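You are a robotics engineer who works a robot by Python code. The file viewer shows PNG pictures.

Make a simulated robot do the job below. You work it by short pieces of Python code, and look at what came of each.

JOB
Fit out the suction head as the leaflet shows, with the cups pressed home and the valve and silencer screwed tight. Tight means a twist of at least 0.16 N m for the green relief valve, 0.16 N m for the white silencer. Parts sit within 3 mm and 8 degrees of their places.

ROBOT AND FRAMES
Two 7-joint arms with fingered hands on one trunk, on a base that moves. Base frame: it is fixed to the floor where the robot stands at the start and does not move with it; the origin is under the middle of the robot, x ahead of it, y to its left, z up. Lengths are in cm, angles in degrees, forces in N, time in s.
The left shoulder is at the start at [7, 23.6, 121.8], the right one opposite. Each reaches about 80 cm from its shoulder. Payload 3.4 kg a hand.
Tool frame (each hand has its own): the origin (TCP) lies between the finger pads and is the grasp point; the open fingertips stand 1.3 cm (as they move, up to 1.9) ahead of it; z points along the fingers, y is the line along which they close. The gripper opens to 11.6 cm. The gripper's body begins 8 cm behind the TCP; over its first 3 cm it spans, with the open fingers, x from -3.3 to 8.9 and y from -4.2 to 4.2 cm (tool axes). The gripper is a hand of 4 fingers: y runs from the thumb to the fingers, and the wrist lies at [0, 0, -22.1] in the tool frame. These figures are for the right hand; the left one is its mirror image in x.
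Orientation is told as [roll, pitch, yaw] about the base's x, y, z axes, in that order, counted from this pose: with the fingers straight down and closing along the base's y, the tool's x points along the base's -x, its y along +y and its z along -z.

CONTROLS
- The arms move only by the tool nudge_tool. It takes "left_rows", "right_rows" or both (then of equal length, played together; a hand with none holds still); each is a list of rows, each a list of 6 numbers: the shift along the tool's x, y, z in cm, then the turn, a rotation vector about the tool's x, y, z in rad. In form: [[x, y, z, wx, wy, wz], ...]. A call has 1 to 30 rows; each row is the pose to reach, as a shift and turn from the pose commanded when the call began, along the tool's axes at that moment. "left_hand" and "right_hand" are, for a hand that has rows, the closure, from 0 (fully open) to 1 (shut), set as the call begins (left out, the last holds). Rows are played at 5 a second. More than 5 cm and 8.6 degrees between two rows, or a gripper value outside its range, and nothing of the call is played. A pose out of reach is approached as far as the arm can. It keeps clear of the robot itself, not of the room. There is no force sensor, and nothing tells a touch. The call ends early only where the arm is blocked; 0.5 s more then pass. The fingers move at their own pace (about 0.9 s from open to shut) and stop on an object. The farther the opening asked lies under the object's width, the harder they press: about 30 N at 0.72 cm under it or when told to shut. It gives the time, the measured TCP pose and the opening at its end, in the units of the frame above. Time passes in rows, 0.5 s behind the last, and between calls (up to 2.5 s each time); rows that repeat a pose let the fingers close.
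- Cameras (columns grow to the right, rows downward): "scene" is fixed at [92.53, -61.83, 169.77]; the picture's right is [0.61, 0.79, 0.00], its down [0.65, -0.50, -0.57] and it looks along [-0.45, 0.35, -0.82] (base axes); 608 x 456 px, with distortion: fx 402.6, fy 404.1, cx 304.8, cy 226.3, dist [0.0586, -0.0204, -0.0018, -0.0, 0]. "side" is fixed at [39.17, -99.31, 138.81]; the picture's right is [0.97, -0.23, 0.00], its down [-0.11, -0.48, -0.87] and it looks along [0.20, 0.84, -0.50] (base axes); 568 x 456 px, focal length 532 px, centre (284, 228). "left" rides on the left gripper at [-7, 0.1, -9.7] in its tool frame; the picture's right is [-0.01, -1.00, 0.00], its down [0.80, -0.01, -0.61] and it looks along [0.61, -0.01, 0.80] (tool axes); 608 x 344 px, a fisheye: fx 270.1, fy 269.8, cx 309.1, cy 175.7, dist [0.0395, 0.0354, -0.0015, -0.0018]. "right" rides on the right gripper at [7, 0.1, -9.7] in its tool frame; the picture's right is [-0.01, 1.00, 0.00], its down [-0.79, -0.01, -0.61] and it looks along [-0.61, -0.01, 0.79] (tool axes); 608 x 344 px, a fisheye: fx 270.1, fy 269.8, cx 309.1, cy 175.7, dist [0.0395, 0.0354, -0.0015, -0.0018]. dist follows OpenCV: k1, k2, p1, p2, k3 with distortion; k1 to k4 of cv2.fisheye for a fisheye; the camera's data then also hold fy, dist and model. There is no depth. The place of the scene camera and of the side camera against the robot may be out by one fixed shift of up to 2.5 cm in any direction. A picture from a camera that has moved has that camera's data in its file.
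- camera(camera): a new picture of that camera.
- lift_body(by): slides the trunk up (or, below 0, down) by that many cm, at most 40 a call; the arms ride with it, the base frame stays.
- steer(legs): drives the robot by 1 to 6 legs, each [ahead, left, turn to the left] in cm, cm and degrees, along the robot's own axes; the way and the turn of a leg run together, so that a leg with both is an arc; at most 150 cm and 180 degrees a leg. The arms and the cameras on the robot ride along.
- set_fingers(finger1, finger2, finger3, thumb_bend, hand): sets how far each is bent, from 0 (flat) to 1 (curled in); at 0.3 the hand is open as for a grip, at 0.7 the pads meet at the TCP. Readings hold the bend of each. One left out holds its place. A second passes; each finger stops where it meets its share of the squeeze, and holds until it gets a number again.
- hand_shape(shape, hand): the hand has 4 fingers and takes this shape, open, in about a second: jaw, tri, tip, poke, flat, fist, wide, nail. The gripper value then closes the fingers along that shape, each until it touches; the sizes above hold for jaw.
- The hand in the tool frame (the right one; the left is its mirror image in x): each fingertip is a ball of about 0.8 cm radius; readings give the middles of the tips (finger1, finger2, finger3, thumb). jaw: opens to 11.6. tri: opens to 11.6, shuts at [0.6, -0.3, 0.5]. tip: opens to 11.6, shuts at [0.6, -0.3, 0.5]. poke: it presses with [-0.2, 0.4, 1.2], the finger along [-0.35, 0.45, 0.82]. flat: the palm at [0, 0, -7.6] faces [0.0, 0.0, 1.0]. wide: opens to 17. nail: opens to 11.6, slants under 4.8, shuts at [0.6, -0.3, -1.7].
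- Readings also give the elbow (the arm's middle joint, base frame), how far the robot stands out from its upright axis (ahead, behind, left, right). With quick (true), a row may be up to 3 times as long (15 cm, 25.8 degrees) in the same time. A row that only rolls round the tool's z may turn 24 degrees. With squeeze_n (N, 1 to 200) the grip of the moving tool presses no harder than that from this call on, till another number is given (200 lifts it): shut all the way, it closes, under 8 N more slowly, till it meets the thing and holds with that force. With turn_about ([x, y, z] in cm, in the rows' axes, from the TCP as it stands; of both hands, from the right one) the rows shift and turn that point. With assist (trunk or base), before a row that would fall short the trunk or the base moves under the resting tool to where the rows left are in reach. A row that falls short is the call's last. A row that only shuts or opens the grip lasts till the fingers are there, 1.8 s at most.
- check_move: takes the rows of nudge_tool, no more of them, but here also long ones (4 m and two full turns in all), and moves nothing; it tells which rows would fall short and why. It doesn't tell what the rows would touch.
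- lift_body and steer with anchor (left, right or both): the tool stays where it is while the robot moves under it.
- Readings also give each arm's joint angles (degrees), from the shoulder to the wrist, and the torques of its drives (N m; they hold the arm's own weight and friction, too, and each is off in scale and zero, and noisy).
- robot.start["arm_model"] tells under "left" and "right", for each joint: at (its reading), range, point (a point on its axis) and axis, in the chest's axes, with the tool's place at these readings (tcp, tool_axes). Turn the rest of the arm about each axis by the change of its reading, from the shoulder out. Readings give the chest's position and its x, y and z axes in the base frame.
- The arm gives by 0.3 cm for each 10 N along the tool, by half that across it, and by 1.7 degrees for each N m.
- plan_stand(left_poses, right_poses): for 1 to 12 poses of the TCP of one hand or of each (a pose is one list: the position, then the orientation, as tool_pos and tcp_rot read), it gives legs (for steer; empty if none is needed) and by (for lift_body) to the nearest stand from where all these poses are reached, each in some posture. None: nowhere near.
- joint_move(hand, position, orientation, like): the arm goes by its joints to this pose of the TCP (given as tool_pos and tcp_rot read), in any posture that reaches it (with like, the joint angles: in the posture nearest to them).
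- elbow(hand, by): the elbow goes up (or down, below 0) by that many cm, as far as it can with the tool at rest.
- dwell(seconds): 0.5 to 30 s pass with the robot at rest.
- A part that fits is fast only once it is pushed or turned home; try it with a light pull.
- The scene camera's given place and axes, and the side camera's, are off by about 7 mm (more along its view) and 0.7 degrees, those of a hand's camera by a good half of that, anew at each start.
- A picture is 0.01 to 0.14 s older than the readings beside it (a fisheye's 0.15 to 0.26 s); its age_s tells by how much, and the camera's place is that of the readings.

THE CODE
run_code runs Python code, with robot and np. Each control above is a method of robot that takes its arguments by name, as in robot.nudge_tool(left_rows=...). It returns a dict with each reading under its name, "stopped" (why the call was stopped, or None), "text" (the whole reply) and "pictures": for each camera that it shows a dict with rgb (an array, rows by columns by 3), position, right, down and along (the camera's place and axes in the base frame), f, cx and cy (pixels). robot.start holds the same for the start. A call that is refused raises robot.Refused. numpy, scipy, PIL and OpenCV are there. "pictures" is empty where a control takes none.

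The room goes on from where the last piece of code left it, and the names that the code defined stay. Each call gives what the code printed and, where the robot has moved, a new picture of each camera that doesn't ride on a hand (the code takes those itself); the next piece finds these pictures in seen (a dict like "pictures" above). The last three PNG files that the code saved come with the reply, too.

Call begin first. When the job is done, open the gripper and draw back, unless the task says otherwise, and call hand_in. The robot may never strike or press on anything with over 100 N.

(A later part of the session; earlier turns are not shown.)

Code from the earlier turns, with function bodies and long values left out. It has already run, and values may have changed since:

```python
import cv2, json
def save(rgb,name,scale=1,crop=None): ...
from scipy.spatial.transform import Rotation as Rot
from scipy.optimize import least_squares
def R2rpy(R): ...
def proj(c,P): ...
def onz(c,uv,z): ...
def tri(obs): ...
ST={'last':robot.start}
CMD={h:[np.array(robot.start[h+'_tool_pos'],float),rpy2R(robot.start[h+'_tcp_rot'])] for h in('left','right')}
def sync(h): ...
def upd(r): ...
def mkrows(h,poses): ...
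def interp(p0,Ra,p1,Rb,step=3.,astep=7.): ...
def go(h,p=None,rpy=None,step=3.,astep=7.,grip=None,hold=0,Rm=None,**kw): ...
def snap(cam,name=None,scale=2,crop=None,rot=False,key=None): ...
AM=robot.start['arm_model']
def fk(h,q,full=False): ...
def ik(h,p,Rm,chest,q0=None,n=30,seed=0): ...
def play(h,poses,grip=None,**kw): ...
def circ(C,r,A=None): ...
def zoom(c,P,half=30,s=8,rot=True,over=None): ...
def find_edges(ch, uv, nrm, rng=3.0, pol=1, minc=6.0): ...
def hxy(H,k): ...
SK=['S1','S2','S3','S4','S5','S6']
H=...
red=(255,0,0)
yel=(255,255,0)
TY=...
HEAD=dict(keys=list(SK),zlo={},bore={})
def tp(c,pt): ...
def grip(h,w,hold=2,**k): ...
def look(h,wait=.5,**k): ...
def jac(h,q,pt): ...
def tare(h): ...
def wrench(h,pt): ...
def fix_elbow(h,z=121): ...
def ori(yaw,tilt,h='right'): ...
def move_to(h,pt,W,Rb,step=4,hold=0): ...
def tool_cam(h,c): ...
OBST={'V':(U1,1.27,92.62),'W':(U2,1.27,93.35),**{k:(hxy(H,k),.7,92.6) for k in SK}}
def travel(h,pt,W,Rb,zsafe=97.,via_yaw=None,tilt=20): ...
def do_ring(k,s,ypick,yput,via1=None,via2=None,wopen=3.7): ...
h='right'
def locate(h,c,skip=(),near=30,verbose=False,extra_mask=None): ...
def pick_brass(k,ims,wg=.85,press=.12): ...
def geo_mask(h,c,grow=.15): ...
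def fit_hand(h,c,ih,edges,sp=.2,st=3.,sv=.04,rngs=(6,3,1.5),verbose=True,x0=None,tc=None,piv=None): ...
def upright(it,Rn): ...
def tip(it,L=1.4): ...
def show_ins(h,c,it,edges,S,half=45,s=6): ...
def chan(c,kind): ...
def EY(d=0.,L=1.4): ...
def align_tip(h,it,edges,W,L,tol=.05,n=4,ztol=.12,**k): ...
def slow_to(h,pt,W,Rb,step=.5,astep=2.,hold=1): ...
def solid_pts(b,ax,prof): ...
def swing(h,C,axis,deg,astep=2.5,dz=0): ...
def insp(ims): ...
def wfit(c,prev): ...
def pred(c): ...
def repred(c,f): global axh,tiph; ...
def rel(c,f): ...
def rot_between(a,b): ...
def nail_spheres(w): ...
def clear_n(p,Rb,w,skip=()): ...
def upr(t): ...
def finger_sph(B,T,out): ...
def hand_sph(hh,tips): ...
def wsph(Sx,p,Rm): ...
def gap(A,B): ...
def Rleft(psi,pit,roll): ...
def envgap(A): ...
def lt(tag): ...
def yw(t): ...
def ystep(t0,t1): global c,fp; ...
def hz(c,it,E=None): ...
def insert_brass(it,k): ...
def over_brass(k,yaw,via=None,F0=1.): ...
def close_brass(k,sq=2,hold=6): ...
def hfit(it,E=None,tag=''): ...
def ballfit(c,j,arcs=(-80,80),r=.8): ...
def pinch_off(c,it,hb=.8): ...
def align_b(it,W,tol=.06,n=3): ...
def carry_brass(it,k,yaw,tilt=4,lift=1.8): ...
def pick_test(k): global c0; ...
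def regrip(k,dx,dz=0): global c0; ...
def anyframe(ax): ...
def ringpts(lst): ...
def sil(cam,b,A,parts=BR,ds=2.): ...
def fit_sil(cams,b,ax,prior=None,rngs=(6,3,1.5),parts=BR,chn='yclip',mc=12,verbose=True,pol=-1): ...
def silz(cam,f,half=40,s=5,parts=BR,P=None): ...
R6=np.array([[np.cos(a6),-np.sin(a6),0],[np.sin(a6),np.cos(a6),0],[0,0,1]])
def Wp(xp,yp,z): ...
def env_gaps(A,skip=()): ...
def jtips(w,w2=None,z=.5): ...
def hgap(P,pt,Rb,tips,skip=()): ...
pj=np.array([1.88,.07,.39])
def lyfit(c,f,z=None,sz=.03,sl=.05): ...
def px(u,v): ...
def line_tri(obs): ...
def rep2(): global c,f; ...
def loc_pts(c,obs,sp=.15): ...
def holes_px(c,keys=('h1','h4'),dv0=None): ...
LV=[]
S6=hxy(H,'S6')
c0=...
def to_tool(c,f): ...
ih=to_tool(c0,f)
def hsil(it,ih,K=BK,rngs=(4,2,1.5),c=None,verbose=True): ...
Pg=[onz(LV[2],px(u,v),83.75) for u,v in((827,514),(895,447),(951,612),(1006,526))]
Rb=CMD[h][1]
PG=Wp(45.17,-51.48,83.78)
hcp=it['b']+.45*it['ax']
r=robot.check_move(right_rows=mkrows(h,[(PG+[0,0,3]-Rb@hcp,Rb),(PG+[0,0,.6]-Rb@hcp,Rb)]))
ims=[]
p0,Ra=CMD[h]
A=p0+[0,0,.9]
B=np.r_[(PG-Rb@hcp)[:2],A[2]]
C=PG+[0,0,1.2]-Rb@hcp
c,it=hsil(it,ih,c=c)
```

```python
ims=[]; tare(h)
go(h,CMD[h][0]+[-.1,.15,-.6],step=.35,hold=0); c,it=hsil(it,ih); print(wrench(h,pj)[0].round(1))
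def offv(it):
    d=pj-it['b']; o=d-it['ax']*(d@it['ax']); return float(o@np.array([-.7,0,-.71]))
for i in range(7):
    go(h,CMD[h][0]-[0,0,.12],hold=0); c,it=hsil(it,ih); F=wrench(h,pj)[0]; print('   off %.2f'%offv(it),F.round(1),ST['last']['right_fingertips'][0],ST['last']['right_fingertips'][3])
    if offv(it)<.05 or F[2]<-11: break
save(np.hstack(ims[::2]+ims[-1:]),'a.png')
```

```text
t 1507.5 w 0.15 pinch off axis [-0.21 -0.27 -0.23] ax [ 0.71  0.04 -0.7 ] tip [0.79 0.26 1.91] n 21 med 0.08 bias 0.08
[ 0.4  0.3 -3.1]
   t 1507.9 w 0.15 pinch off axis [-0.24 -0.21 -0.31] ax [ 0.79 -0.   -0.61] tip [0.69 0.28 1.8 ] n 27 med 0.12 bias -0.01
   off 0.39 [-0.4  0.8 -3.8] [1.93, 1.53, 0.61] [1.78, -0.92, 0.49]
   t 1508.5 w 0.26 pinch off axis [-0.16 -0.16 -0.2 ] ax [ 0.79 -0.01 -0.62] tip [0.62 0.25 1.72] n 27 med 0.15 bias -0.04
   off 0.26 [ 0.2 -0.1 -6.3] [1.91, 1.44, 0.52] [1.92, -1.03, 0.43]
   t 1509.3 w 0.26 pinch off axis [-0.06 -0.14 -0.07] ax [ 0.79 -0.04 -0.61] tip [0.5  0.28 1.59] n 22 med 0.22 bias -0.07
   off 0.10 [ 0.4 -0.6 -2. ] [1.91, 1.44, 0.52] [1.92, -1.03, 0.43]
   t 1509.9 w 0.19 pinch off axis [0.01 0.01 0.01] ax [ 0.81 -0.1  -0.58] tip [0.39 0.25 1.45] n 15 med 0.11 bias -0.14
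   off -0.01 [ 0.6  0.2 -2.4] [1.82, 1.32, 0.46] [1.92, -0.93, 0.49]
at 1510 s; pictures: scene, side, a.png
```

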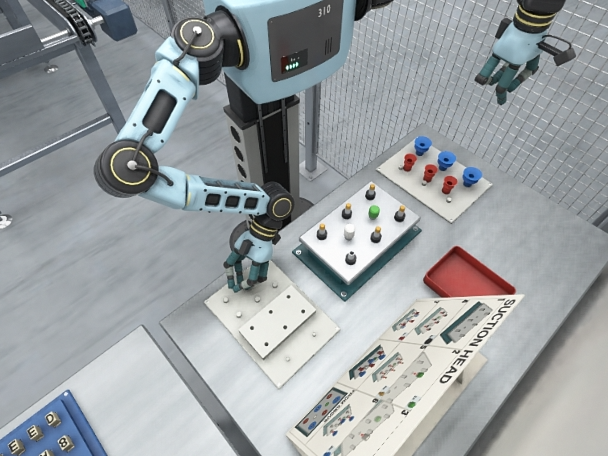

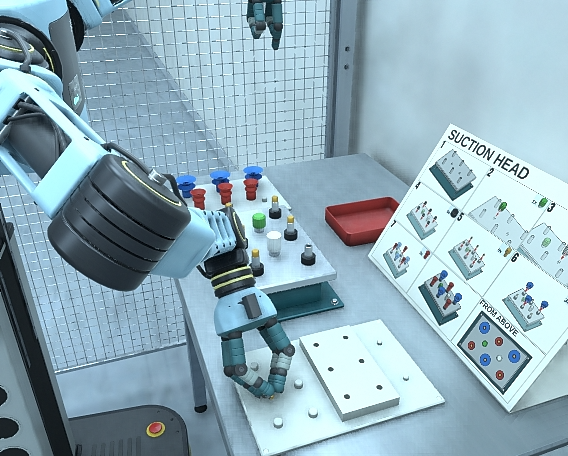

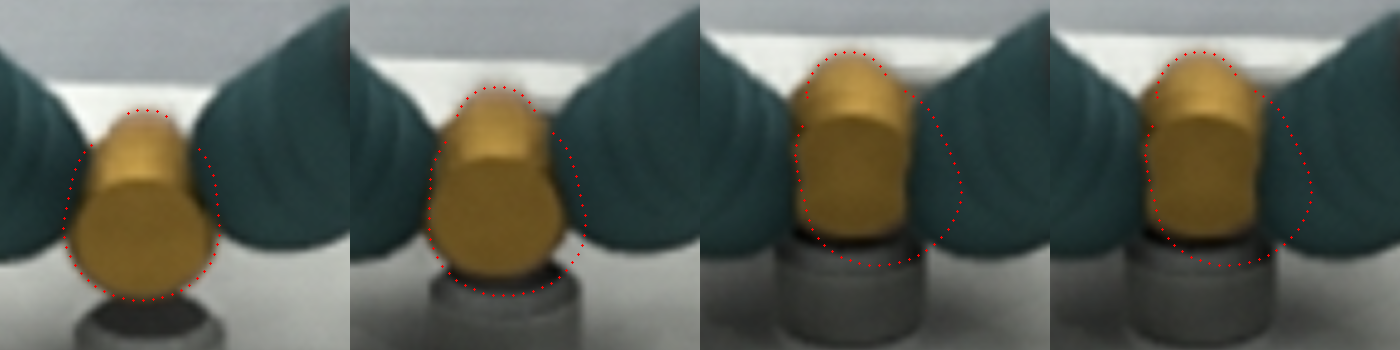

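```python
ims=[]; go(h,CMD[h][0]+[0,0,1.3],step=.35,hold=1)
ax0=np.array([.72,.02,-.69]); ax0/=np.linalg.norm(ax0); ih=dict(b=pj+[0,.2,.03]-.56*ax0,ax=ax0)
c,it=hsil(ih,ih,rngs=(4,3,2,1.5)); print(ST['last']['right_fingertips'])
c,it2=hsil(it,ih,K=dict(),c=c)
p0,Ra=CMD[h]; ps=[(p0+Wp(.7*np.sin(i*np.pi/4),0,0),Ra) for i in range(1,25)]; play(h,ps); c,it=hsil(it,ih); print(ST['last']['right_fingertips'])
save(np.hstack(ims),'a.png')
```

```text
t 1511.1 w 0.19 pinch off axis [-0.01 -0.2  -0.02] ax [ 0.72  0.02 -0.69] tip [0.47 0.23 1.78] n 0 med 9.00 bias 9.00
[[1.82, 1.32, 0.46], [-1.83, 0.69, 0.37], [-1.85, -0.57, 0.49], [1.92, -0.93, 0.49]]
   t 1511.1 w 0.19 pinch off axis [ 0.14 -0.19  0.17] ax [ 0.77  0.02 -0.64] tip [0.2  0.21 1.49] n 15 med 0.07 bias -0.00
   t 1516.2 w 0.2 pinch off axis [ 0.18 -0.11  0.19] ax [ 0.71 -0.04 -0.7 ] tip [0.29 0.25 1.59] n 10 med 0.30 bias -0.03
[[1.82, 1.32, 0.46], [-1.83, 0.69, 0.37], [-1.85, -0.57, 0.49], [1.77, -0.86, 0.49]]
at 1516 s; pictures: scene, side, a.png
```

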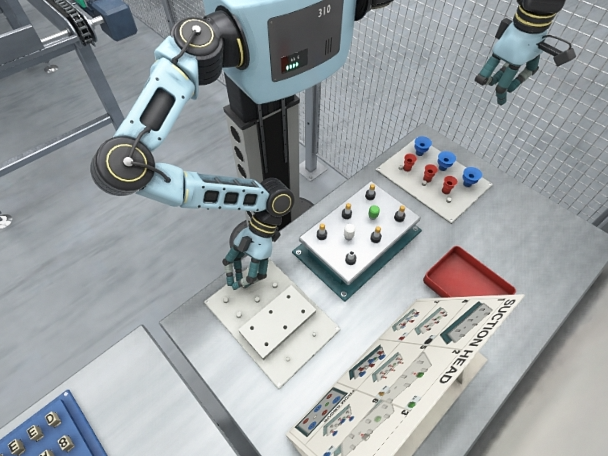

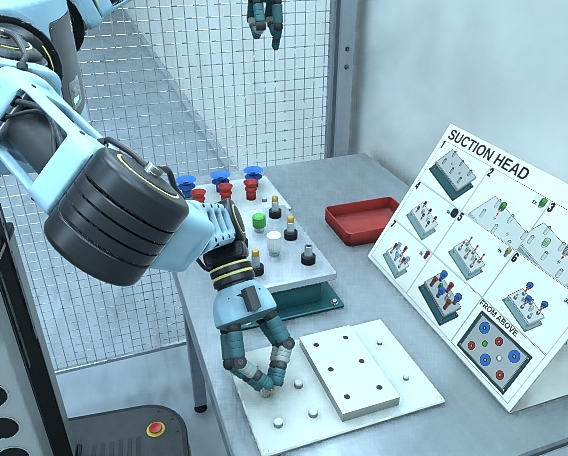

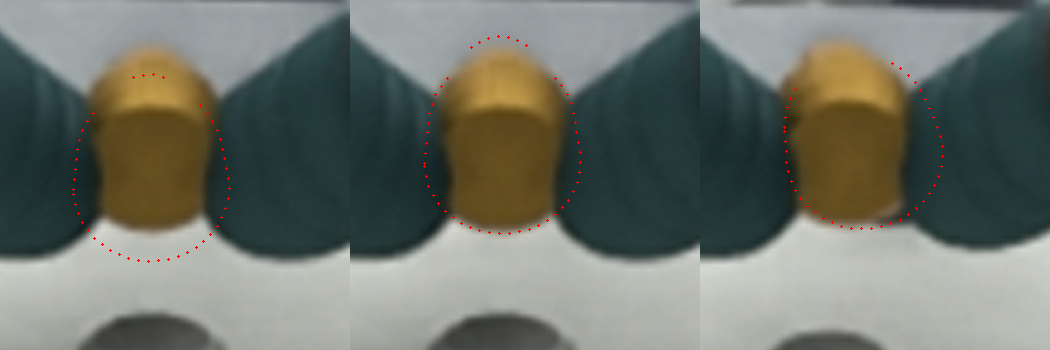

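```python
def thin_mask(c):
    im=c['rgb'].astype(np.int16); Rr,G,B=im[...,0],im[...,1],im[...,2]
    m=((G-Rr>8)&(B-Rr>8)&(np.abs(G-B)<30)&(Rr<90)).astype(np.uint8); m=cv2.morphologyEx(m,cv2.MORPH_OPEN,np.ones((3,3),np.uint8))
    return cv2.dilate(m,np.ones((5,5),np.uint8))
def fit_top(c,it,ih,rngs=(5,3,2,1.5),sa=.15,verbose=True):
    tc=tool_cam(h,c); A0=anyframe(it['ax']); b0=it['b'].copy(); x=np.zeros(5); fm=thin_mask(c); im=c['rgb'].astype(np.float32)
    ych=np.clip(im[...,0]-im[...,2],12,50)*2.2; lch=im[...,0]
    def pose(x): return b0+x[:3],Rot.from_rotvec(A0@np.r_[x[3:],0]).as_matrix()@A0
    for rg in rngs:
        bb,A=pose(x); L,N=sil(tc,bb,A,ds=1.2); q,ok,m=find_edges(ych,proj(tc,bb+L@A.T),N,rg,-1,12); ui=np.clip(np.int32(q+.5),0,[607,343]); ok&=fm[ui[:,1],ui[:,0]]==0
        d=A.T@(tc['position']-bb); an=np.arctan2(d[1],d[0])+np.radians(np.linspace(-50,50,11)); L2=np.stack([.525*np.cos(an),.525*np.sin(an),1+0*an],1)
        u2=proj(tc,bb+L2@A.T); N2=u2-proj(tc,bb+A[:,2]); N2/=np.linalg.norm(N2,axis=1)[:,None]; q2,ok2,_=find_edges(lch,u2,N2,rg,1,8)
        LL=np.r_[L[ok],L2[ok2]]; QQ=np.r_[q[ok],q2[ok2]]; NN=np.r_[N[ok],N2[ok2]]
        def res(x):
            bb,A=pose(x); return np.r_[((proj(tc,bb+LL@A.T)-QQ)*NN).sum(1)/.3,((bb-ih['b'])@ih['ax'])/.01,2*(A[:,2]-ih['ax'])/sa,x*.01]
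        o=least_squares(res,x,loss='soft_l1',x_scale=[.1]*3+[.05]*2); x=o.x
    bb,A=pose(x); n=len(LL); f=dict(b=bb,ax=A[:,2],n=n,ntip=int((LL[:,2]<-.5).sum()),med=np.median(np.abs(o.fun[:n]))*.3 if n else 9,Q=QQ)
    if verbose: print('   b',bb.round(2),'ax',A[:,2].round(3),'tip',tip(f).round(2),'n',n,f['ntip'],'med %.2f'%f['med'],'w',ST['last']['right_width'],'t',ST['last']['t'])
    return f
def topz(c,f,half=28,s=8,extra=None):
    tc=tool_cam(h,c); A=anyframe(f['ax']); ov=[(circ(f['b']+f['ax']*z,r,A),col) for r,z,col in((.525,1,red),(.63,0,red),(.39,-1.32,(0,255,0)))]+(extra or [])
    im=zoom(tc,pj+[-.1,0,0],half,s,rot=False,over=ov); uv=proj(tc,pj+[-.1,0,0])[0]
    for p in (f['Q']-uv+half)*s: cv2.circle(im,(int(p[0]),int(p[1])),2,(255,255,255),-1)
    return np.ascontiguousarray(im[::-1,::-1])
ih=dict(b=pj+np.array([-.1,.15,-.1])-.62*ax0,ax=ax0)
f=fit_top(c,dict(b=it2['b'],ax=ax0),ih); f=fit_top(c,f,ih)
save(np.hstack([topz(c,f),zoom(tool_cam(h,c),pj+[-.1,0,0],28,8)]),'a.png')
```

```text
b [1.23 0.31 0.64] ax [ 0.74 -0.02 -0.67] tip [0.19 0.34 1.58] n 41 7 med 0.24 w 0.2 t 1516.2
   b [1.23 0.31 0.64] ax [ 0.74 -0.02 -0.67] tip [0.19 0.33 1.58] n 41 8 med 0.25 w 0.2 t 1516.2
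at 1516 s; pictures: a.png
```

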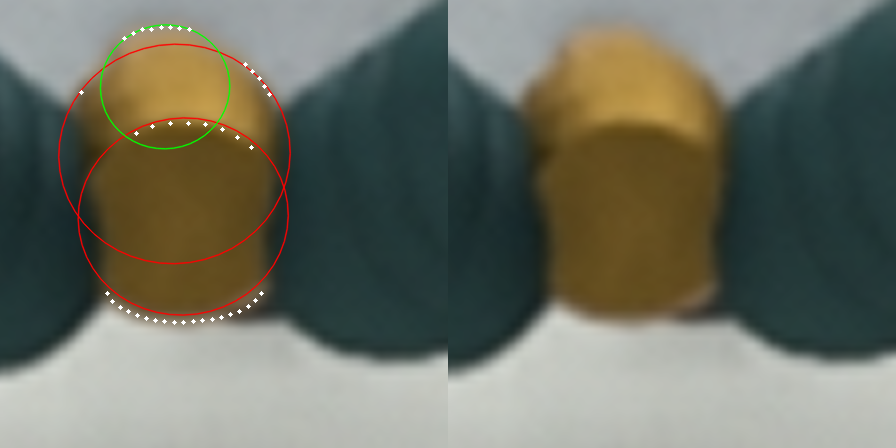

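```python
it=f; p0,Ra=CMD[h]; play(h,[(p0+Wp(.6*np.sin(i*np.pi/4),0,0),Ra) for i in range(1,13)]+[(p0,Ra)])
c=snap(h); f=fit_top(c,it,ih); print(ST['last']['right_fingertips']); ims=[topz(c,f)]
drift=np.linalg.norm(tip(f)-tip(it))+np.linalg.norm(f['b']-it['b']); it=f; print('drift',drift)
Rf=upright(it,ori(240,-48)); t_=tip(it); P0=p0+Ra@pj; Pf=np.r_[S6,93.15]+Rf@(pj-t_)
way=[(P0,Ra),(P0+[1,0,6],ori(275,28)),(np.array([57,-38,98.5]),ori(250,-15)),(Pf+[0,0,3],Rf),(Pf,Rf)]; ps=[]
for (a,Ra_),(b,Rb_),st in zip(way[:-1],way[1:],(2.5,2.5,2.5,1.)): ps+=interp(a,Ra_,b,Rb_,st,6.5)
print(len(ps),min(hgap(P,pj,Rr,jtips(.8,0),skip=('S6',))[0][::-1] for P,Rr in ps))
ps=[(P-Rr@pj,Rr) for P,Rr in ps]; r=robot.check_move(right_rows=mkrows(h,ps[:30])); print(r['text'][:200])
if drift<.13 and 'every row is in reach' in r['text']:
    play(h,ps); c=look(h,verbose=True); it=fit_top(c,it,ih); print('tip',(tp(c,tip(it))-np.r_[S6,92.58]).round(2),'axis',(c['tool'][1]@it['ax']).round(3),ST['last']['right_joint angles'])
    def borec(c): p,Rt=c['tool']; return [((circ(np.r_[S6,92.58],r)-p)@Rt,yel) for r in(.58,.7)]
    ims.append(topz(c,it,extra=borec(c))); ims.append(zoom(tool_cam(h,c),pj+[-.1,0,0],28,8)); save(c['rgb'][::-1,::-1],'b.png',2)
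save(np.hstack(ims),'a.png')
```

```text
b [1.23 0.32 0.64] ax [ 0.74 -0.02 -0.67] tip [0.19 0.34 1.58] n 40 7 med 0.17 w 0.2 t 1519.1
[[1.82, 1.32, 0.46], [-1.83, 0.69, 0.37], [-1.85, -0.57, 0.49], [1.77, -0.86, 0.49]]
drift 0.0147185362231981
21 (1.14, 'rS6')
every row is in reach
right fingertips at the last pose, as now bent (base frame): [[64.1, -23.9, 95.2], [62.2, -25.9, 92.4], [61.1, -25.2, 92.4], [62.1, -22.9, 95.1]]
  loc dv [0.06 0.12 0.03] [ 0.01  0.26 -0.05] med 0.16 ['V', 'rS2', 'rS1', 'rS6', 'rS5', 'rS4', 'S6']
   b [1.26 0.31 0.64] ax [ 0.73 -0.04 -0.68] tip [0.24 0.36 1.6 ] n 22 0 med 0.12 w 0.2 t 1524.3
tip [0.06 0.15 0.64] axis [-0.02 -0.    1.  ] [67.1, 70.8, -95.8, 116.3, -88.8, 23.5, -116.0]
at 1524 s; pictures: scene, side, b.png, a.png
```

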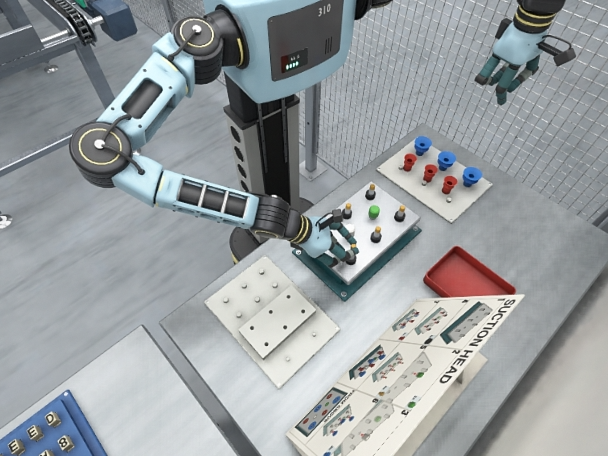

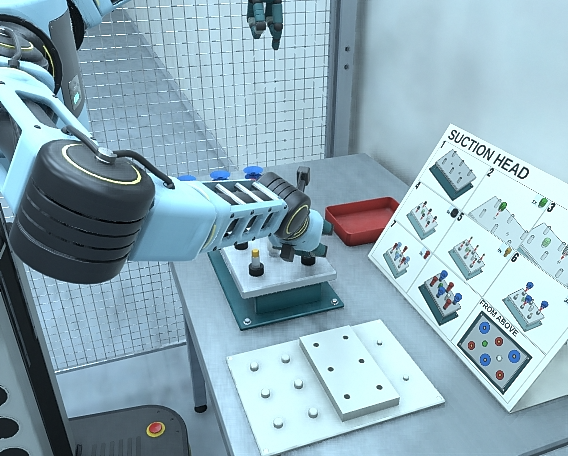

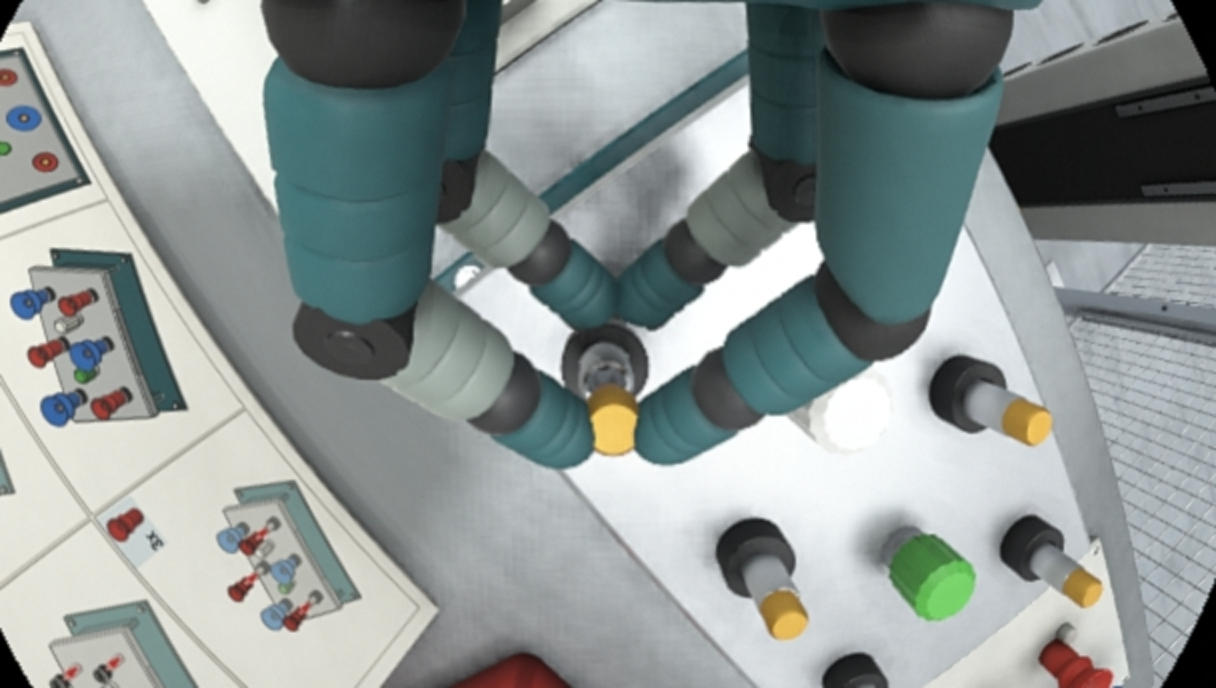

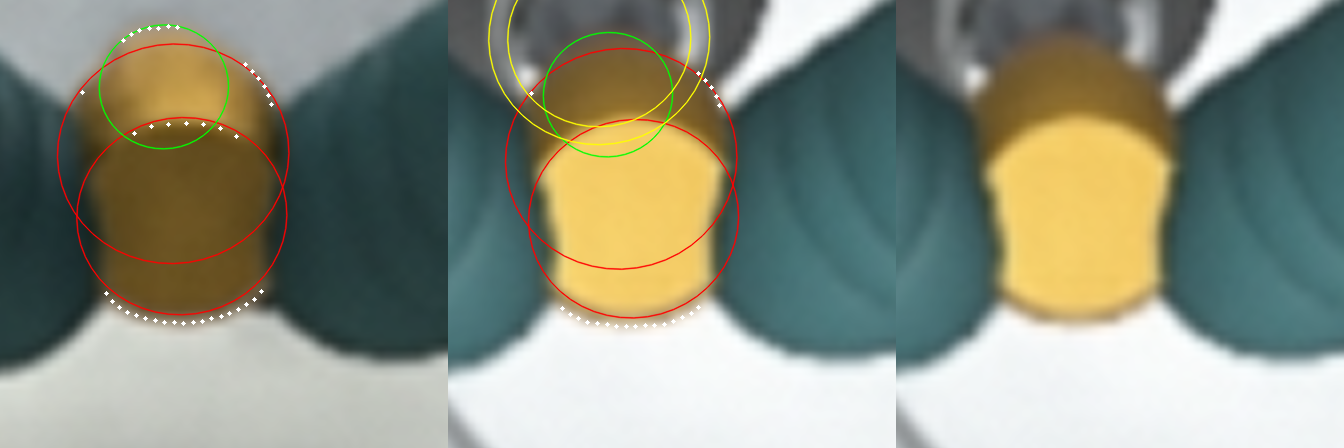

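```python
t_=np.array([.21,.33,1.59]); S6w=np.r_[S6,92.58]; ims=[]
def hz6(c): return zoom(tool_cam(h,c),pj+[-.35,0,-.3],30,6,over=borec(c))
for i in range(4):
    e=S6w+[0,0,.35]-tp(c,t_); print('err',e.round(2))
    if np.linalg.norm(e[:2])<.05 and abs(e[2])<.15: break
    go(h,CMD[h][0]+e*(1 if i==0 else .7),hold=0,step=.4); c=look(h)
tare(h); ims.append(hz6(c)); ok=True
for dz in(.25,.25,.25,.35):
    e=S6w-tp(c,t_); e[2]=0
    go(h,CMD[h][0]+.5*e-[0,0,dz],hold=0,step=.2); c=look(h,skip=('S6',)); F=wrench(h,t_)[0]; print('tip',(tp(c,t_)-S6w).round(2),'F',F.round(1),'w',ST['last']['right_width']); ims.append(hz6(c))
    if F[2]<-2.5: ok=False; break
save(np.hstack(ims),'a.png')
```

```text
err [-0.02 -0.15 -0.28]
err [-0.01 -0.09 -0.08]
err [ 0.02 -0.03 -0.02]
tip [0.05 0.06 0.1 ] F [ 0.1  0.2 -0.1] w 0.2
tip [-0.02 -0.04 -0.15] F [-0.3 -0.4  0.5] w 0.2
tip [-0.04  0.06 -0.37] F [ 0.3  0.2 -0.3] w 0.2
tip [ 0.02 -0.   -0.69] F [-0.  -0.3  0.2] w 0.2
at 1532 s; pictures: scene, side, a.png
```

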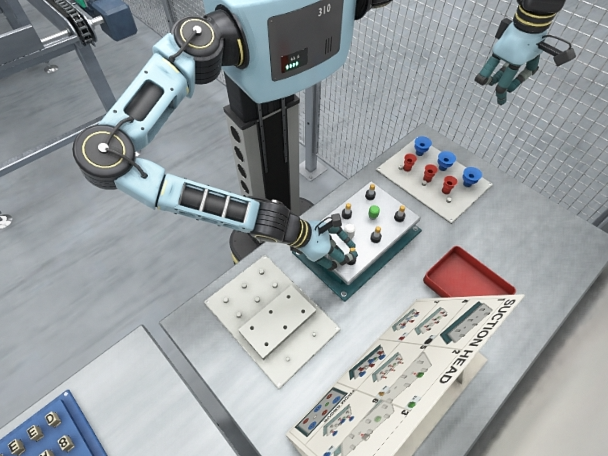

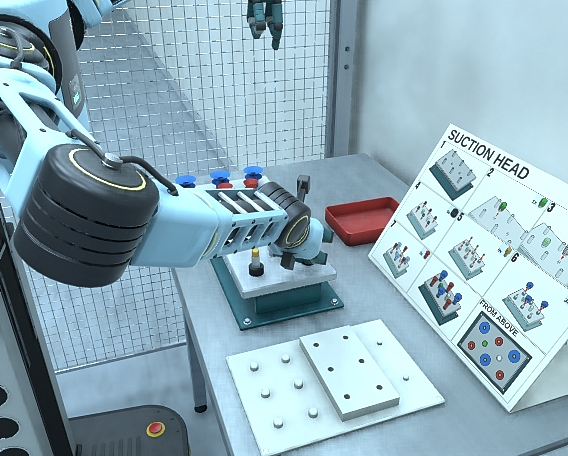

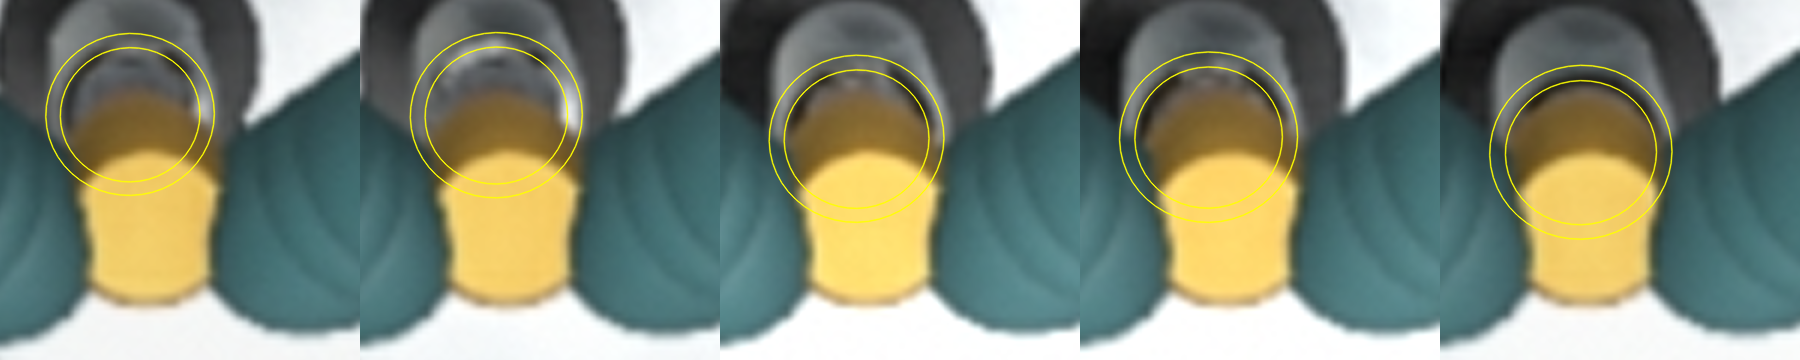

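```python
go(h,CMD[h][0]-[0,0,.2],hold=0); print(wrench(h,t_)[0].round(1))
grip(h,2.3,hold=5,squeeze_n=20); HEAD['bore']['S6']=False; OBST['S6']=(S6,.7,93.6)
go(h,CMD[h][0]+[0,0,2]-CMD[h][1][:,2]*1.5,step=.7,hold=0); go(h,CMD[h][0]+[0,0,5],step=2)
def head_check(c,keys=SK): return np.hstack([zoom(c,np.r_[hxy(H,k),92.6],22,6,over=[(circ(np.r_[hxy(H,k),92.58],.63),red),(circ(np.r_[hxy(H,k),93.58],.53),red)]) for k in keys])
move_to(h,pj,[63,-18,101],ori(200,10),step=2.5,hold=1); fix_elbow(h,120); grip(h,9,hold=4); c=look(h,verbose=True)
save(head_check(c),'a.png'); save(c['rgb'][::-1,::-1],'b.png',2)
```

```text
[ 0.7  1.  -0.8]
  loc dv [0.07 0.1  0.12] [-0.27 -0.01 -0.09] med 0.15 ['V', 'rS3', 'rS2', 'rS1', 'rS6', 'rS5', 'rS4', 'h1', 'h4', 'h5']
at 1543 s; pictures: scene, side, a.png, b.png
```

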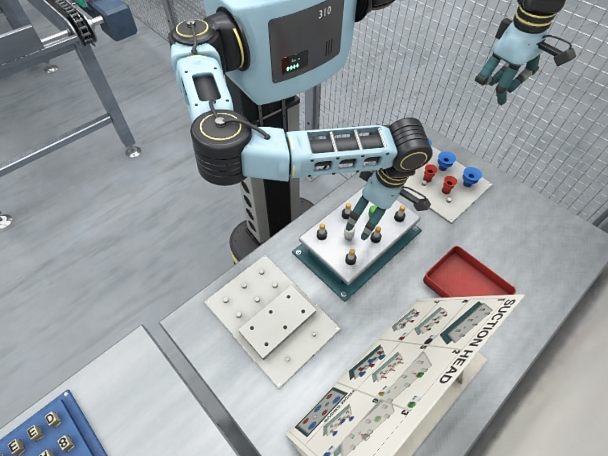

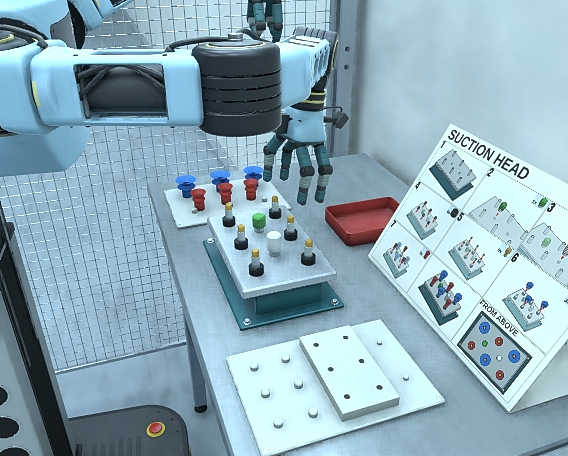

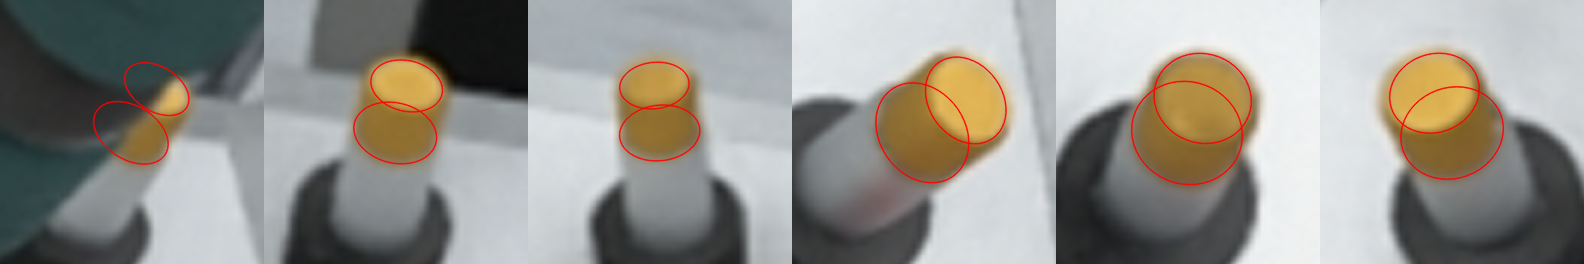

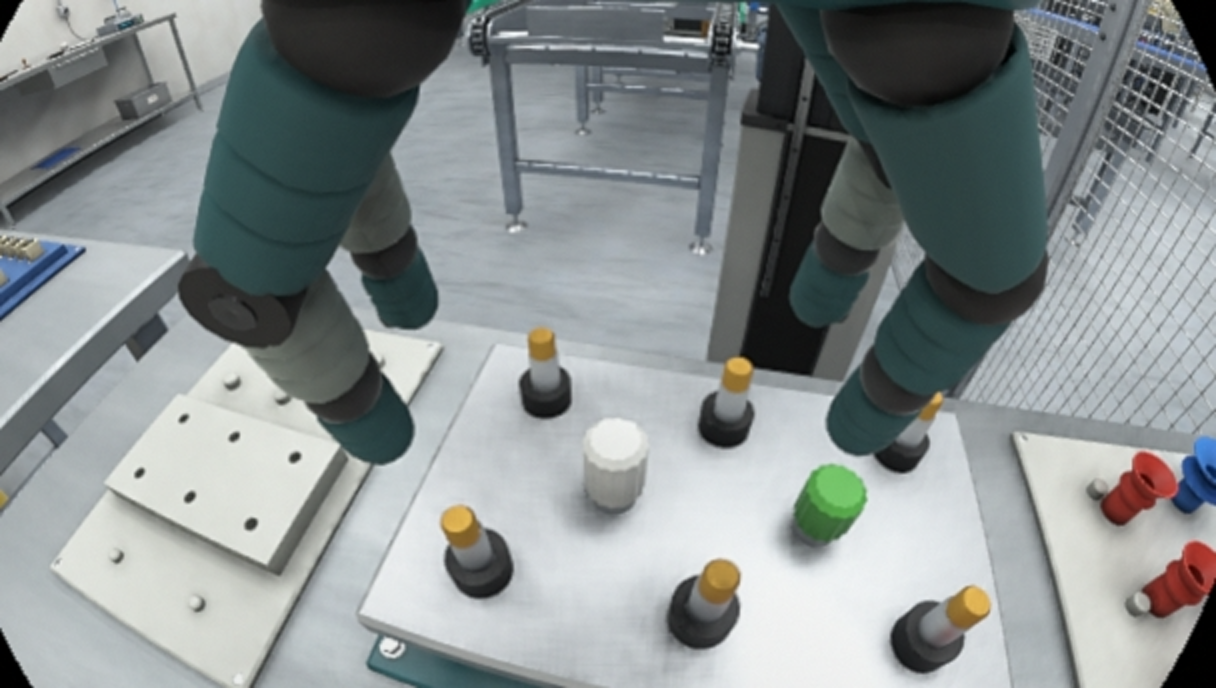

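```python
cs=snap('scene'); cd=snap('side'); cl=snap('left')
save(cl['rgb'][::-1,::-1],'c.png',2); save(cd['rgb'],'a.png',4,crop=(0,300,300,456)); save(cs['rgb'],'b.png',4,crop=(200,100,500,300))
print(AM['left']['at'],AM['left']['tcp'],AM['left']['point']); print(robot.start['text'][:1500])
print(ST['last']['left_joint angles'])
```

```text
[95.56, 20.29, -68.49, 81.47, -88.12, 113.87, -27.44] [48.41, 7.43, -6.02] [[6.72, 17.04, 0.01], [6.72, 23.73, 0.0], [14.38, 26.58, 0.76], [33.06, 30.72, 3.68], [39.66, 24.2, 7.72], [48.33, 7.46, 16.13], [48.35, 7.45, 10.63]]
t: 0.0
left_tool_pos: [48.89, 7.17, 115.59]
left_tcp_rot: [0.1, 0.1, 0.0]
left_width: 11.6
left_shape: jaw
left_bend: [0.3, 0.3, 0.3, 0.3]
left_fingertips: [[-1.92, 6.6, 0.52], [1.92, 6.55, 0.54], [1.94, -6.59, 0.5], [-1.92, -6.59, 0.5]]
left_joint angles: [95.6, 20.3, -68.5, 81.5, -88.1, 113.9, -27.4]
left_joint torques: [14.9, 0.79, 5.06, 0.08, 0.1, -0.08, -0.02]
left_elbow: [33.59, 30.75, 125.69]
right_tool_pos: [32.85, -34.31, 119.13]
right_tcp_rot: [0.1, 0.2, 0.0]
right_width: 11.58
right_shape: jaw
right_bend: [0.3, 0.3, 0.3, 0.3]
right_fingertips: [[1.99, 6.62, 0.5], [-1.85, 6.62, 0.5], [-1.9, -6.6, 0.53], [1.9, -6.58, 0.51]]
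right_joint angles: [16.9, 117.4, 9.7, 120.1, -52.9, 98.5, 121.2]
right_joint torques: [4.18, 6.34, 5.01, -3.77, 0.06, 0.07, 0.1]
right_elbow: [5.75, -47.56, 134.94]
trunk travel left (down, up): [-72.5, 21.5]
robot x, y, heading: [-0.2, 0.36, 0.1]
stands out: [58.5, 26.3, 37.8, 55.4]
chest position: [0.36, -0.11, 121.8]
chest axes: [[1.0, 0.0, -0.0023], [0.0, 1.0, 0.001], [0.0023, -0.001, 1.0]]
[111.6, 47.0, -87.5, 95.4, -73.6, 106.3, -39.1]
at 1543 s; pictures: c.png, a.png, b.png
```

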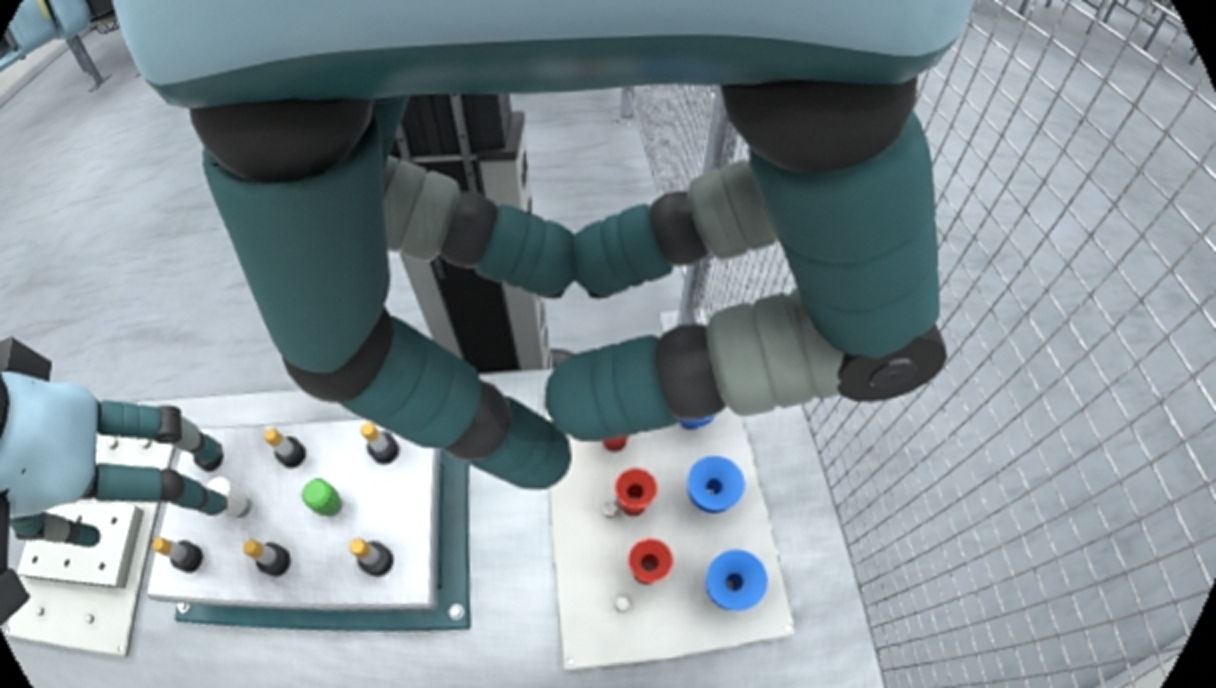

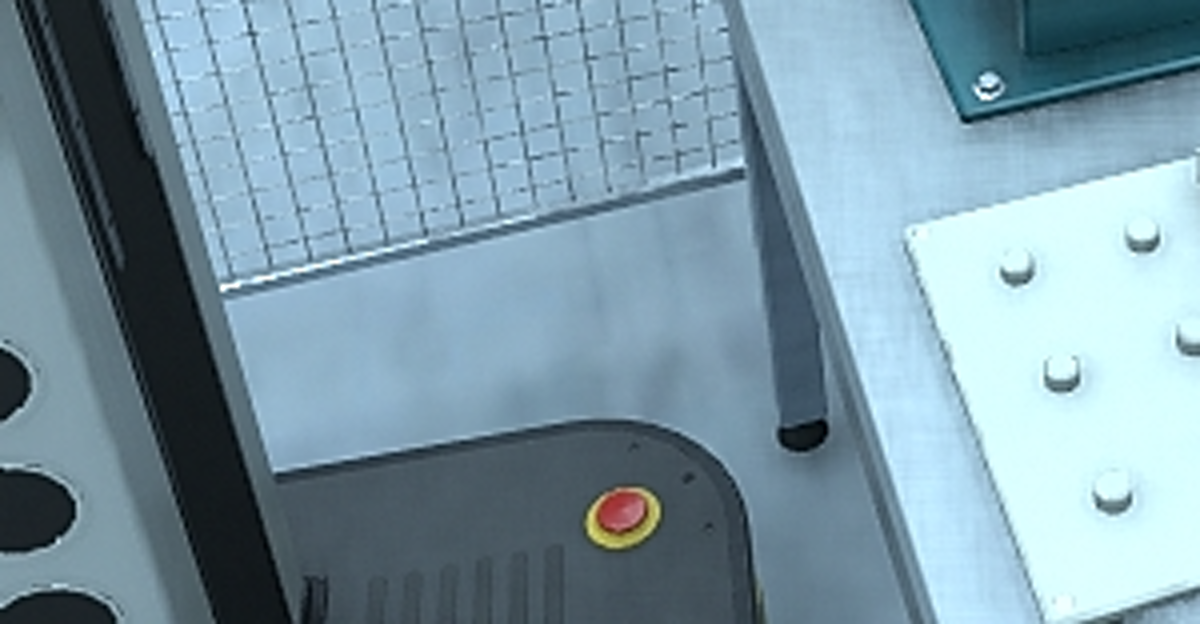

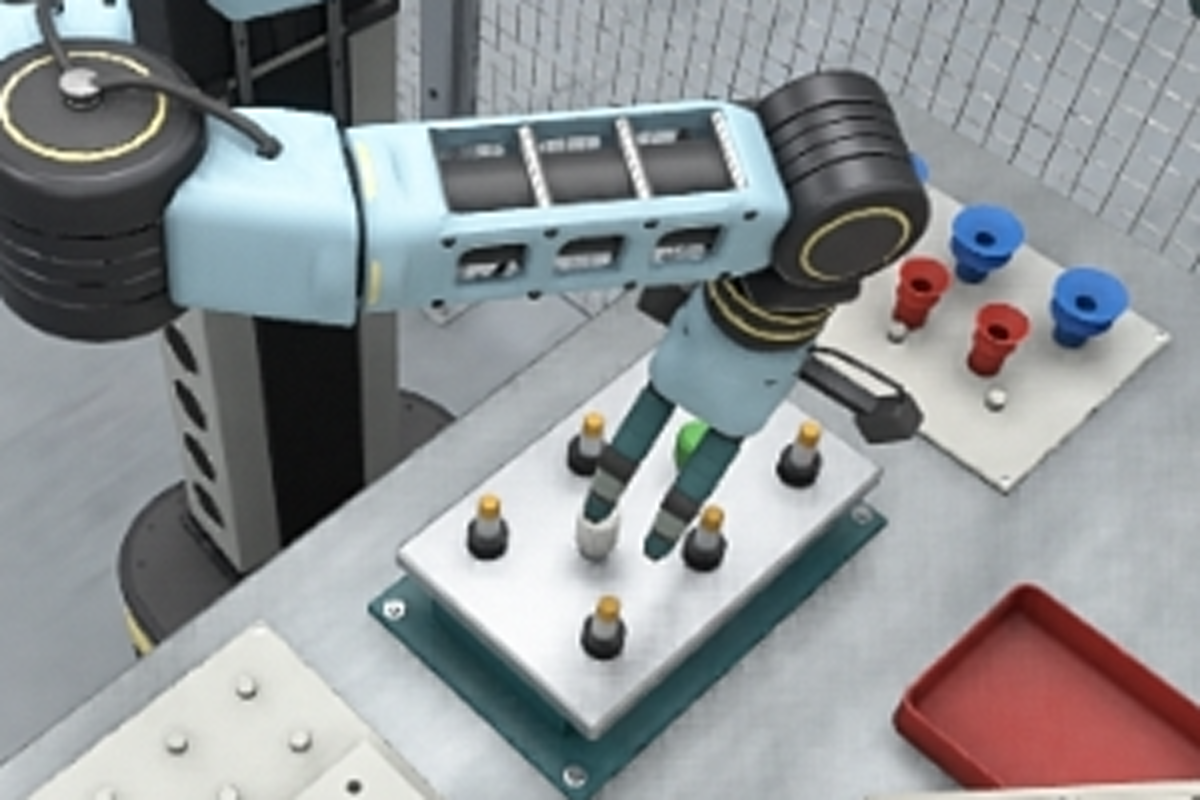

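```python
def sp(u,v): return [u/4,300+v/4]
print('leg foot',onz(cd,sp(803,440),0.))
for z in(14,18,22,26):
    print(z,'base left edge',onz(cd,sp(280,472),z).round(1),onz(cd,sp(570,420),z).round(1),'corner',onz(cd,sp(705,452),z).round(1),'front',onz(cd,sp(757,600),z).round(1),
      '| scene rear-right',onz(cs,[200+130/4,100+520/4],z).round(1),'rear-left',onz(cs,[200+425/4,100+393/4],z).round(1))
for z in(5,10,15): print('fence bottom',z,onz(cd,sp(225,292),z).round(1),onz(cd,sp(740,175),z).round(1))
print('table corners',onz(cd,[148,181],82.45).round(1),onz(cd,[362,154],82.45).round(1),onz(cs,[160,323],82.45).round(1))
for nm,a,b in(('blue2',(715,484),(200+987/4,100+232/4)),('blue3',(736,580),(200+1089/4,100+293/4)),('red2',(636,490),(200+923/4,100+275/4)),('red3',(650,561),(200+1002/4,100+323/4))):
    print(nm,tri([(cl,px(*a)),(cs,b)])[0].round(1))
```

```text
leg foot [40.68 25.74  0.  ]
14 base left edge [ 3.2 18.9 14. ] [23.8 19.  14. ] corner [33.4 13.7 14. ] front [36.1  0.  14. ] | scene rear-right [-12.8 -23.2  14. ] rear-left [-6.7 15.8 14. ]
18 base left edge [ 4.4 15.2 18. ] [24.3 15.2 18. ] corner [33.6 10.  18. ] front [36.2 -3.2 18. ] | scene rear-right [-10.1 -24.2  18. ] rear-left [-4.1 13.8 18. ]
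22 base left edge [ 5.5 11.4 22. ] [24.8 11.4 22. ] corner [33.8  6.4 22. ] front [36.3 -6.3 22. ] | scene rear-right [ -7.4 -25.2  22. ] rear-left [-1.6 11.8 22. ]
26 base left edge [ 6.7  7.6 26. ] [25.3  7.6 26. ] corner [34.   2.8 26. ] front [36.4 -9.5 26. ] | scene rear-right [ -4.7 -26.2  26. ] rear-left [ 1.   9.8 26. ]
fence bottom 5 [-6.  48.7  5. ] [38.  53.3  5. ]
fence bottom 10 [-4.3 43.2 10. ] [38.1 47.6 10. ]
fence bottom 15 [-2.6 37.7 15. ] [38.1 41.9 15. ]
table corners [34.  27.6 82.4] [92.9 32.2 82.4] [ 45.2 -66.4  82.4]
blue2 [52.2 21.6 84.8]
blue3 [60.8 22.3 85.3]
red2 [52.6 14.5 85.2]
red3 [59.  15.3 85.4]
at 1543 s; pictures: none, as the robot has not moved
```

```python
chest=np.array(ST['last']['chest position']); q0=np.array(ST['last']['left_joint angles']); qt=np.array([138,4,-88,60,-74,55,-39.])
def rz(a): return Rot.from_euler('z',a,degrees=True).as_matrix()
NB=np.array([15,2.5,chest[2]]); HD=20
for s in np.linspace(0,1,6):
    p,Rm,pts=fk('left',q0+(qt-q0)*s,True); print('s %.1f'%s,'elbow',(pts[3]+chest).round(0),'wrist',(pts[5]+chest).round(0),'tcp',(p+chest).round(0))
print('after the drive: shoulder',(rz(HD)@pts[1]+NB).round(0),'elbow',(rz(HD)@pts[3]+NB).round(0),'wrist',(rz(HD)@pts[5]+NB).round(0),'tcp',(rz(HD)@p+NB).round(0))
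q=np.array(ST['last']['right_joint angles'])
for nm,P,yaw,tl in(('far blue',[60.8,22.3,84.5],96,20),('far blue',[60.8,22.3,84.5],186,10),('far blue',[60.8,22.3,84.5],50,15),('near blue',[43.8,20.5,84.5],96,20),('near blue',[43.8,20.5,84.5],186,10),('S3',np.r_[hxy(H,'S3'),93],96,20),('S3',np.r_[hxy(H,'S3'),93],186,10),('S4',np.r_[hxy(H,'S4'),97],186,10)):
    Rb=ori(yaw,tl); sol=ik(h,rz(-HD)@(np.array(P)-Rb@pj-NB),rz(-HD)@Rb,np.zeros(3),q0=q,n=2); print(nm,yaw,tl,[(s.round(0).tolist(),(rz(HD)@fk(h,s,True)[2][3]+NB).round(0).tolist()) for s in sol[:1]])
```

```text
s 0.0 elbow [ 42.  32. 133.] wrist [ 62.  11. 142.] tcp [ 63.  11. 120.]
s 0.2 elbow [ 44.  28. 136.] wrist [ 62.   7. 147.] tcp [ 67.   4. 125.]
s 0.4 elbow [ 44.  25. 139.] wrist [ 61.   3. 151.] tcp [ 70.  -3. 131.]
s 0.6 elbow [ 44.  21. 141.] wrist [ 60.  -2. 155.] tcp [ 71. -10. 138.]
s 0.8 elbow [ 43.  17. 144.] wrist [ 57.  -6. 158.] tcp [ 71. -18. 145.]
s 1.0 elbow [ 41.  13. 146.] wrist [ 54. -11. 161.] tcp [ 68. -25. 152.]
after the drive: shoulder [ 13.  27. 125.] elbow [ 31.  32. 146.] wrist [ 50.  15. 161.] tcp [ 69.   6. 152.]
far blue 96 20 [([70.0, 13.0, -97.0, 72.0, -99.0, 54.0, 73.0], [55.0, -12.0, 116.0])]
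far blue 186 10 [([71.0, -3.0, -95.0, 48.0, -92.0, 78.0, -25.0], [52.0, -4.0, 116.0])]
far blue 50 15 [([76.0, 7.0, -106.0, 72.0, -109.0, 58.0, 133.0], [55.0, -9.0, 118.0])]
near blue 96 20 [([72.0, 14.0, -108.0, 104.0, -121.0, 55.0, 114.0], [55.0, -12.0, 116.0])]
near blue 186 10 [([74.0, 3.0, -107.0, 89.0, -96.0, 70.0, 12.0], [53.0, -7.0, 117.0])]
S3 96 20 [([52.0, 115.0, -84.0, 129.0, -74.0, 50.0, 18.0], [32.0, -44.0, 131.0])]
S3 186 10 [([63.0, 105.0, -87.0, 132.0, -94.0, 76.0, -48.0], [35.0, -44.0, 127.0])]
S4 186 10 [([87.0, 62.0, -96.0, 115.0, -86.0, 86.0, -24.0], [52.0, -33.0, 124.0])]
at 1543 s; pictures: none, as the robot has not moved
```

```python
move_to(h,pj,[56,-33,104],ori(186,10),step=3,hold=1)
upd(robot.hand_shape(shape='jaw',hand='left'))
chest=np.array(ST['last']['chest position']); p,Rm=fk('left',qt)
r=upd(robot.joint_move(hand='left',position=(p+chest).tolist(),orientation=list(map(float,R2rpy(Rm))),like=qt.tolist())); sync('left'); print(r['text'])
```

```text
t: 1547.5
left_tool_pos: [68.32, -25.09, 151.43]
left_tcp_rot: [-42.5, -55.4, 4.8]
left_width: 11.44
left_shape: jaw
left_bend: [0.3, 0.3, 0.3, 0.31]
left_fingertips: [[-1.83, 6.52, 0.56], [1.93, 6.6, 0.53], [1.87, -6.52, 0.48], [-1.86, -6.65, 0.32]]
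left_joint angles: [137.3, 4.1, -86.1, 60.6, -76.4, 56.6, -37.8]
left_joint torques: [11.53, 3.42, 3.04, -1.96, -0.21, -0.7, 0.03]
left_elbow: [41.59, 12.79, 145.65]
right_tool_pos: [54.29, -33.19, 104.82]
right_tcp_rot: [0.1, -10.0, -174.1]
right_width: 9.05
right_shape: jaw
right_bend: [0.39, 0.39, 0.39, 0.38]
right_fingertips: [[1.91, 5.3, 0.48], [-1.84, 5.3, 0.52], [-1.97, -5.32, 0.52], [1.79, -5.31, 0.44]]
right_joint angles: [96.2, 61.1, -94.6, 117.6, -79.5, 95.8, -39.5]
right_joint torques: [9.47, -0.7, 6.31, -0.73, 0.14, 0.07, 0.06]
right_elbow: [38.54, -56.39, 126.92]
trunk travel left (down, up): [-75.9, 18.1]
robot x, y, heading: [15.98, -9.5, 0.0]
stands out: [58.2, 26.3, 29.6, 52.8]
chest position: [16.33, -10.18, 125.27]
chest axes: [[1.0, -0.0026, -0.003], [0.0026, 1.0, 0.0007], [0.003, -0.0007, 1.0]]
at 1548 s; pictures: scene, side
```

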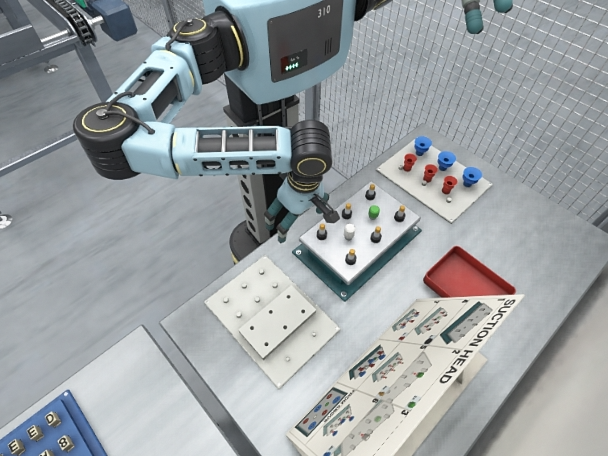

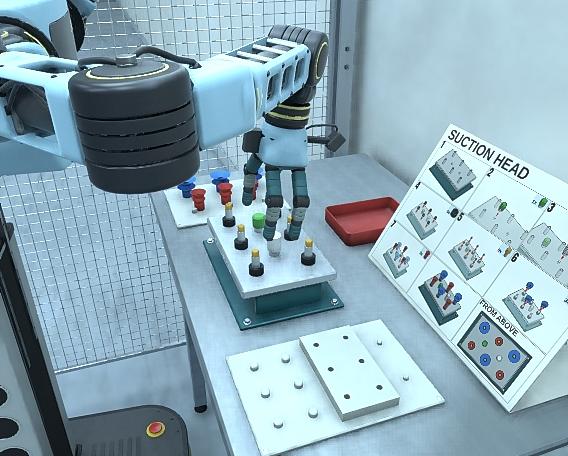

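```python
r=upd(robot.steer(legs=[[-1,12,0],[0,0,20]])); print(r['text']); sync('left'); sync('right')
def wrench(h,pt):
    r=ST['last']; J,Rm=jac(h,r[h+'_joint angles'],pt); d=np.array(r[h+'_joint torques'])-ST['tau0']; Rc=np.array(r['chest axes']).T
    w=1/np.array([.7,.7,.7,.7,.04,.04,.015]); A=J[:,[0,1,2,5]]
    x=np.linalg.lstsq(A*w[:,None],d*w,rcond=None)[0]
    return Rc@x[:3],-x[3],Rm.T@x[:3]
move_to(h,pj,[62,-14,101],ori(190,10),step=2.5,hold=1); c=look(h,verbose=True)
save(head_check(c),'a.png'); save(c['rgb'][::-1,::-1],'b.png',2)
```

```text
t: 1550.1
left_tool_pos: [69.25, 5.63, 151.44]
left_tcp_rot: [-43.0, -55.8, 24.7]
left_width: 11.44
left_shape: jaw
left_bend: [0.3, 0.3, 0.3, 0.31]
left_fingertips: [[-1.83, 6.52, 0.56], [1.93, 6.6, 0.53], [1.87, -6.52, 0.48], [-1.86, -6.65, 0.32]]
left_joint angles: [137.1, 4.4, -85.9, 61.0, -76.5, 56.1, -38.1]
left_joint torques: [11.25, 3.59, 3.16, -2.27, -0.18, -0.74, 0.01]
left_elbow: [31.5, 32.25, 145.63]
right_tool_pos: [58.89, -6.7, 104.62]
right_tcp_rot: [0.1, -9.9, -154.0]
right_width: 9.05
right_shape: jaw
right_bend: [0.39, 0.39, 0.39, 0.38]
right_fingertips: [[1.91, 5.3, 0.48], [-1.84, 5.3, 0.52], [-1.97, -5.32, 0.52], [1.79, -5.31, 0.44]]
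right_joint angles: [96.2, 61.2, -94.6, 117.6, -79.5, 95.8, -39.5]
right_joint torques: [9.4, -1.7, 6.31, -1.15, 0.19, 0.09, 0.15]
right_elbow: [51.67, -33.64, 127.03]
trunk travel left (down, up): [-76.0, 18.0]
robot x, y, heading: [15.07, 1.72, 20.0]
stands out: [58.2, 26.3, 29.5, 52.9]
chest position: [15.29, 1.93, 125.26]
chest axes: [[0.9403, 0.3403, -0.0024], [-0.3403, 0.9403, 0.0018], [0.0029, -0.0009, 1.0]]
  loc dv [-0.04  0.2  -0.  ] [-0.22 -0.   -0.09] med 0.14 ['V', 'rS3', 'rS2', 'rS1', 'rS6', 'rS5', 'rS4', 'h1', 'h4']
at 1553 s; pictures: scene, side, a.png, b.png
```

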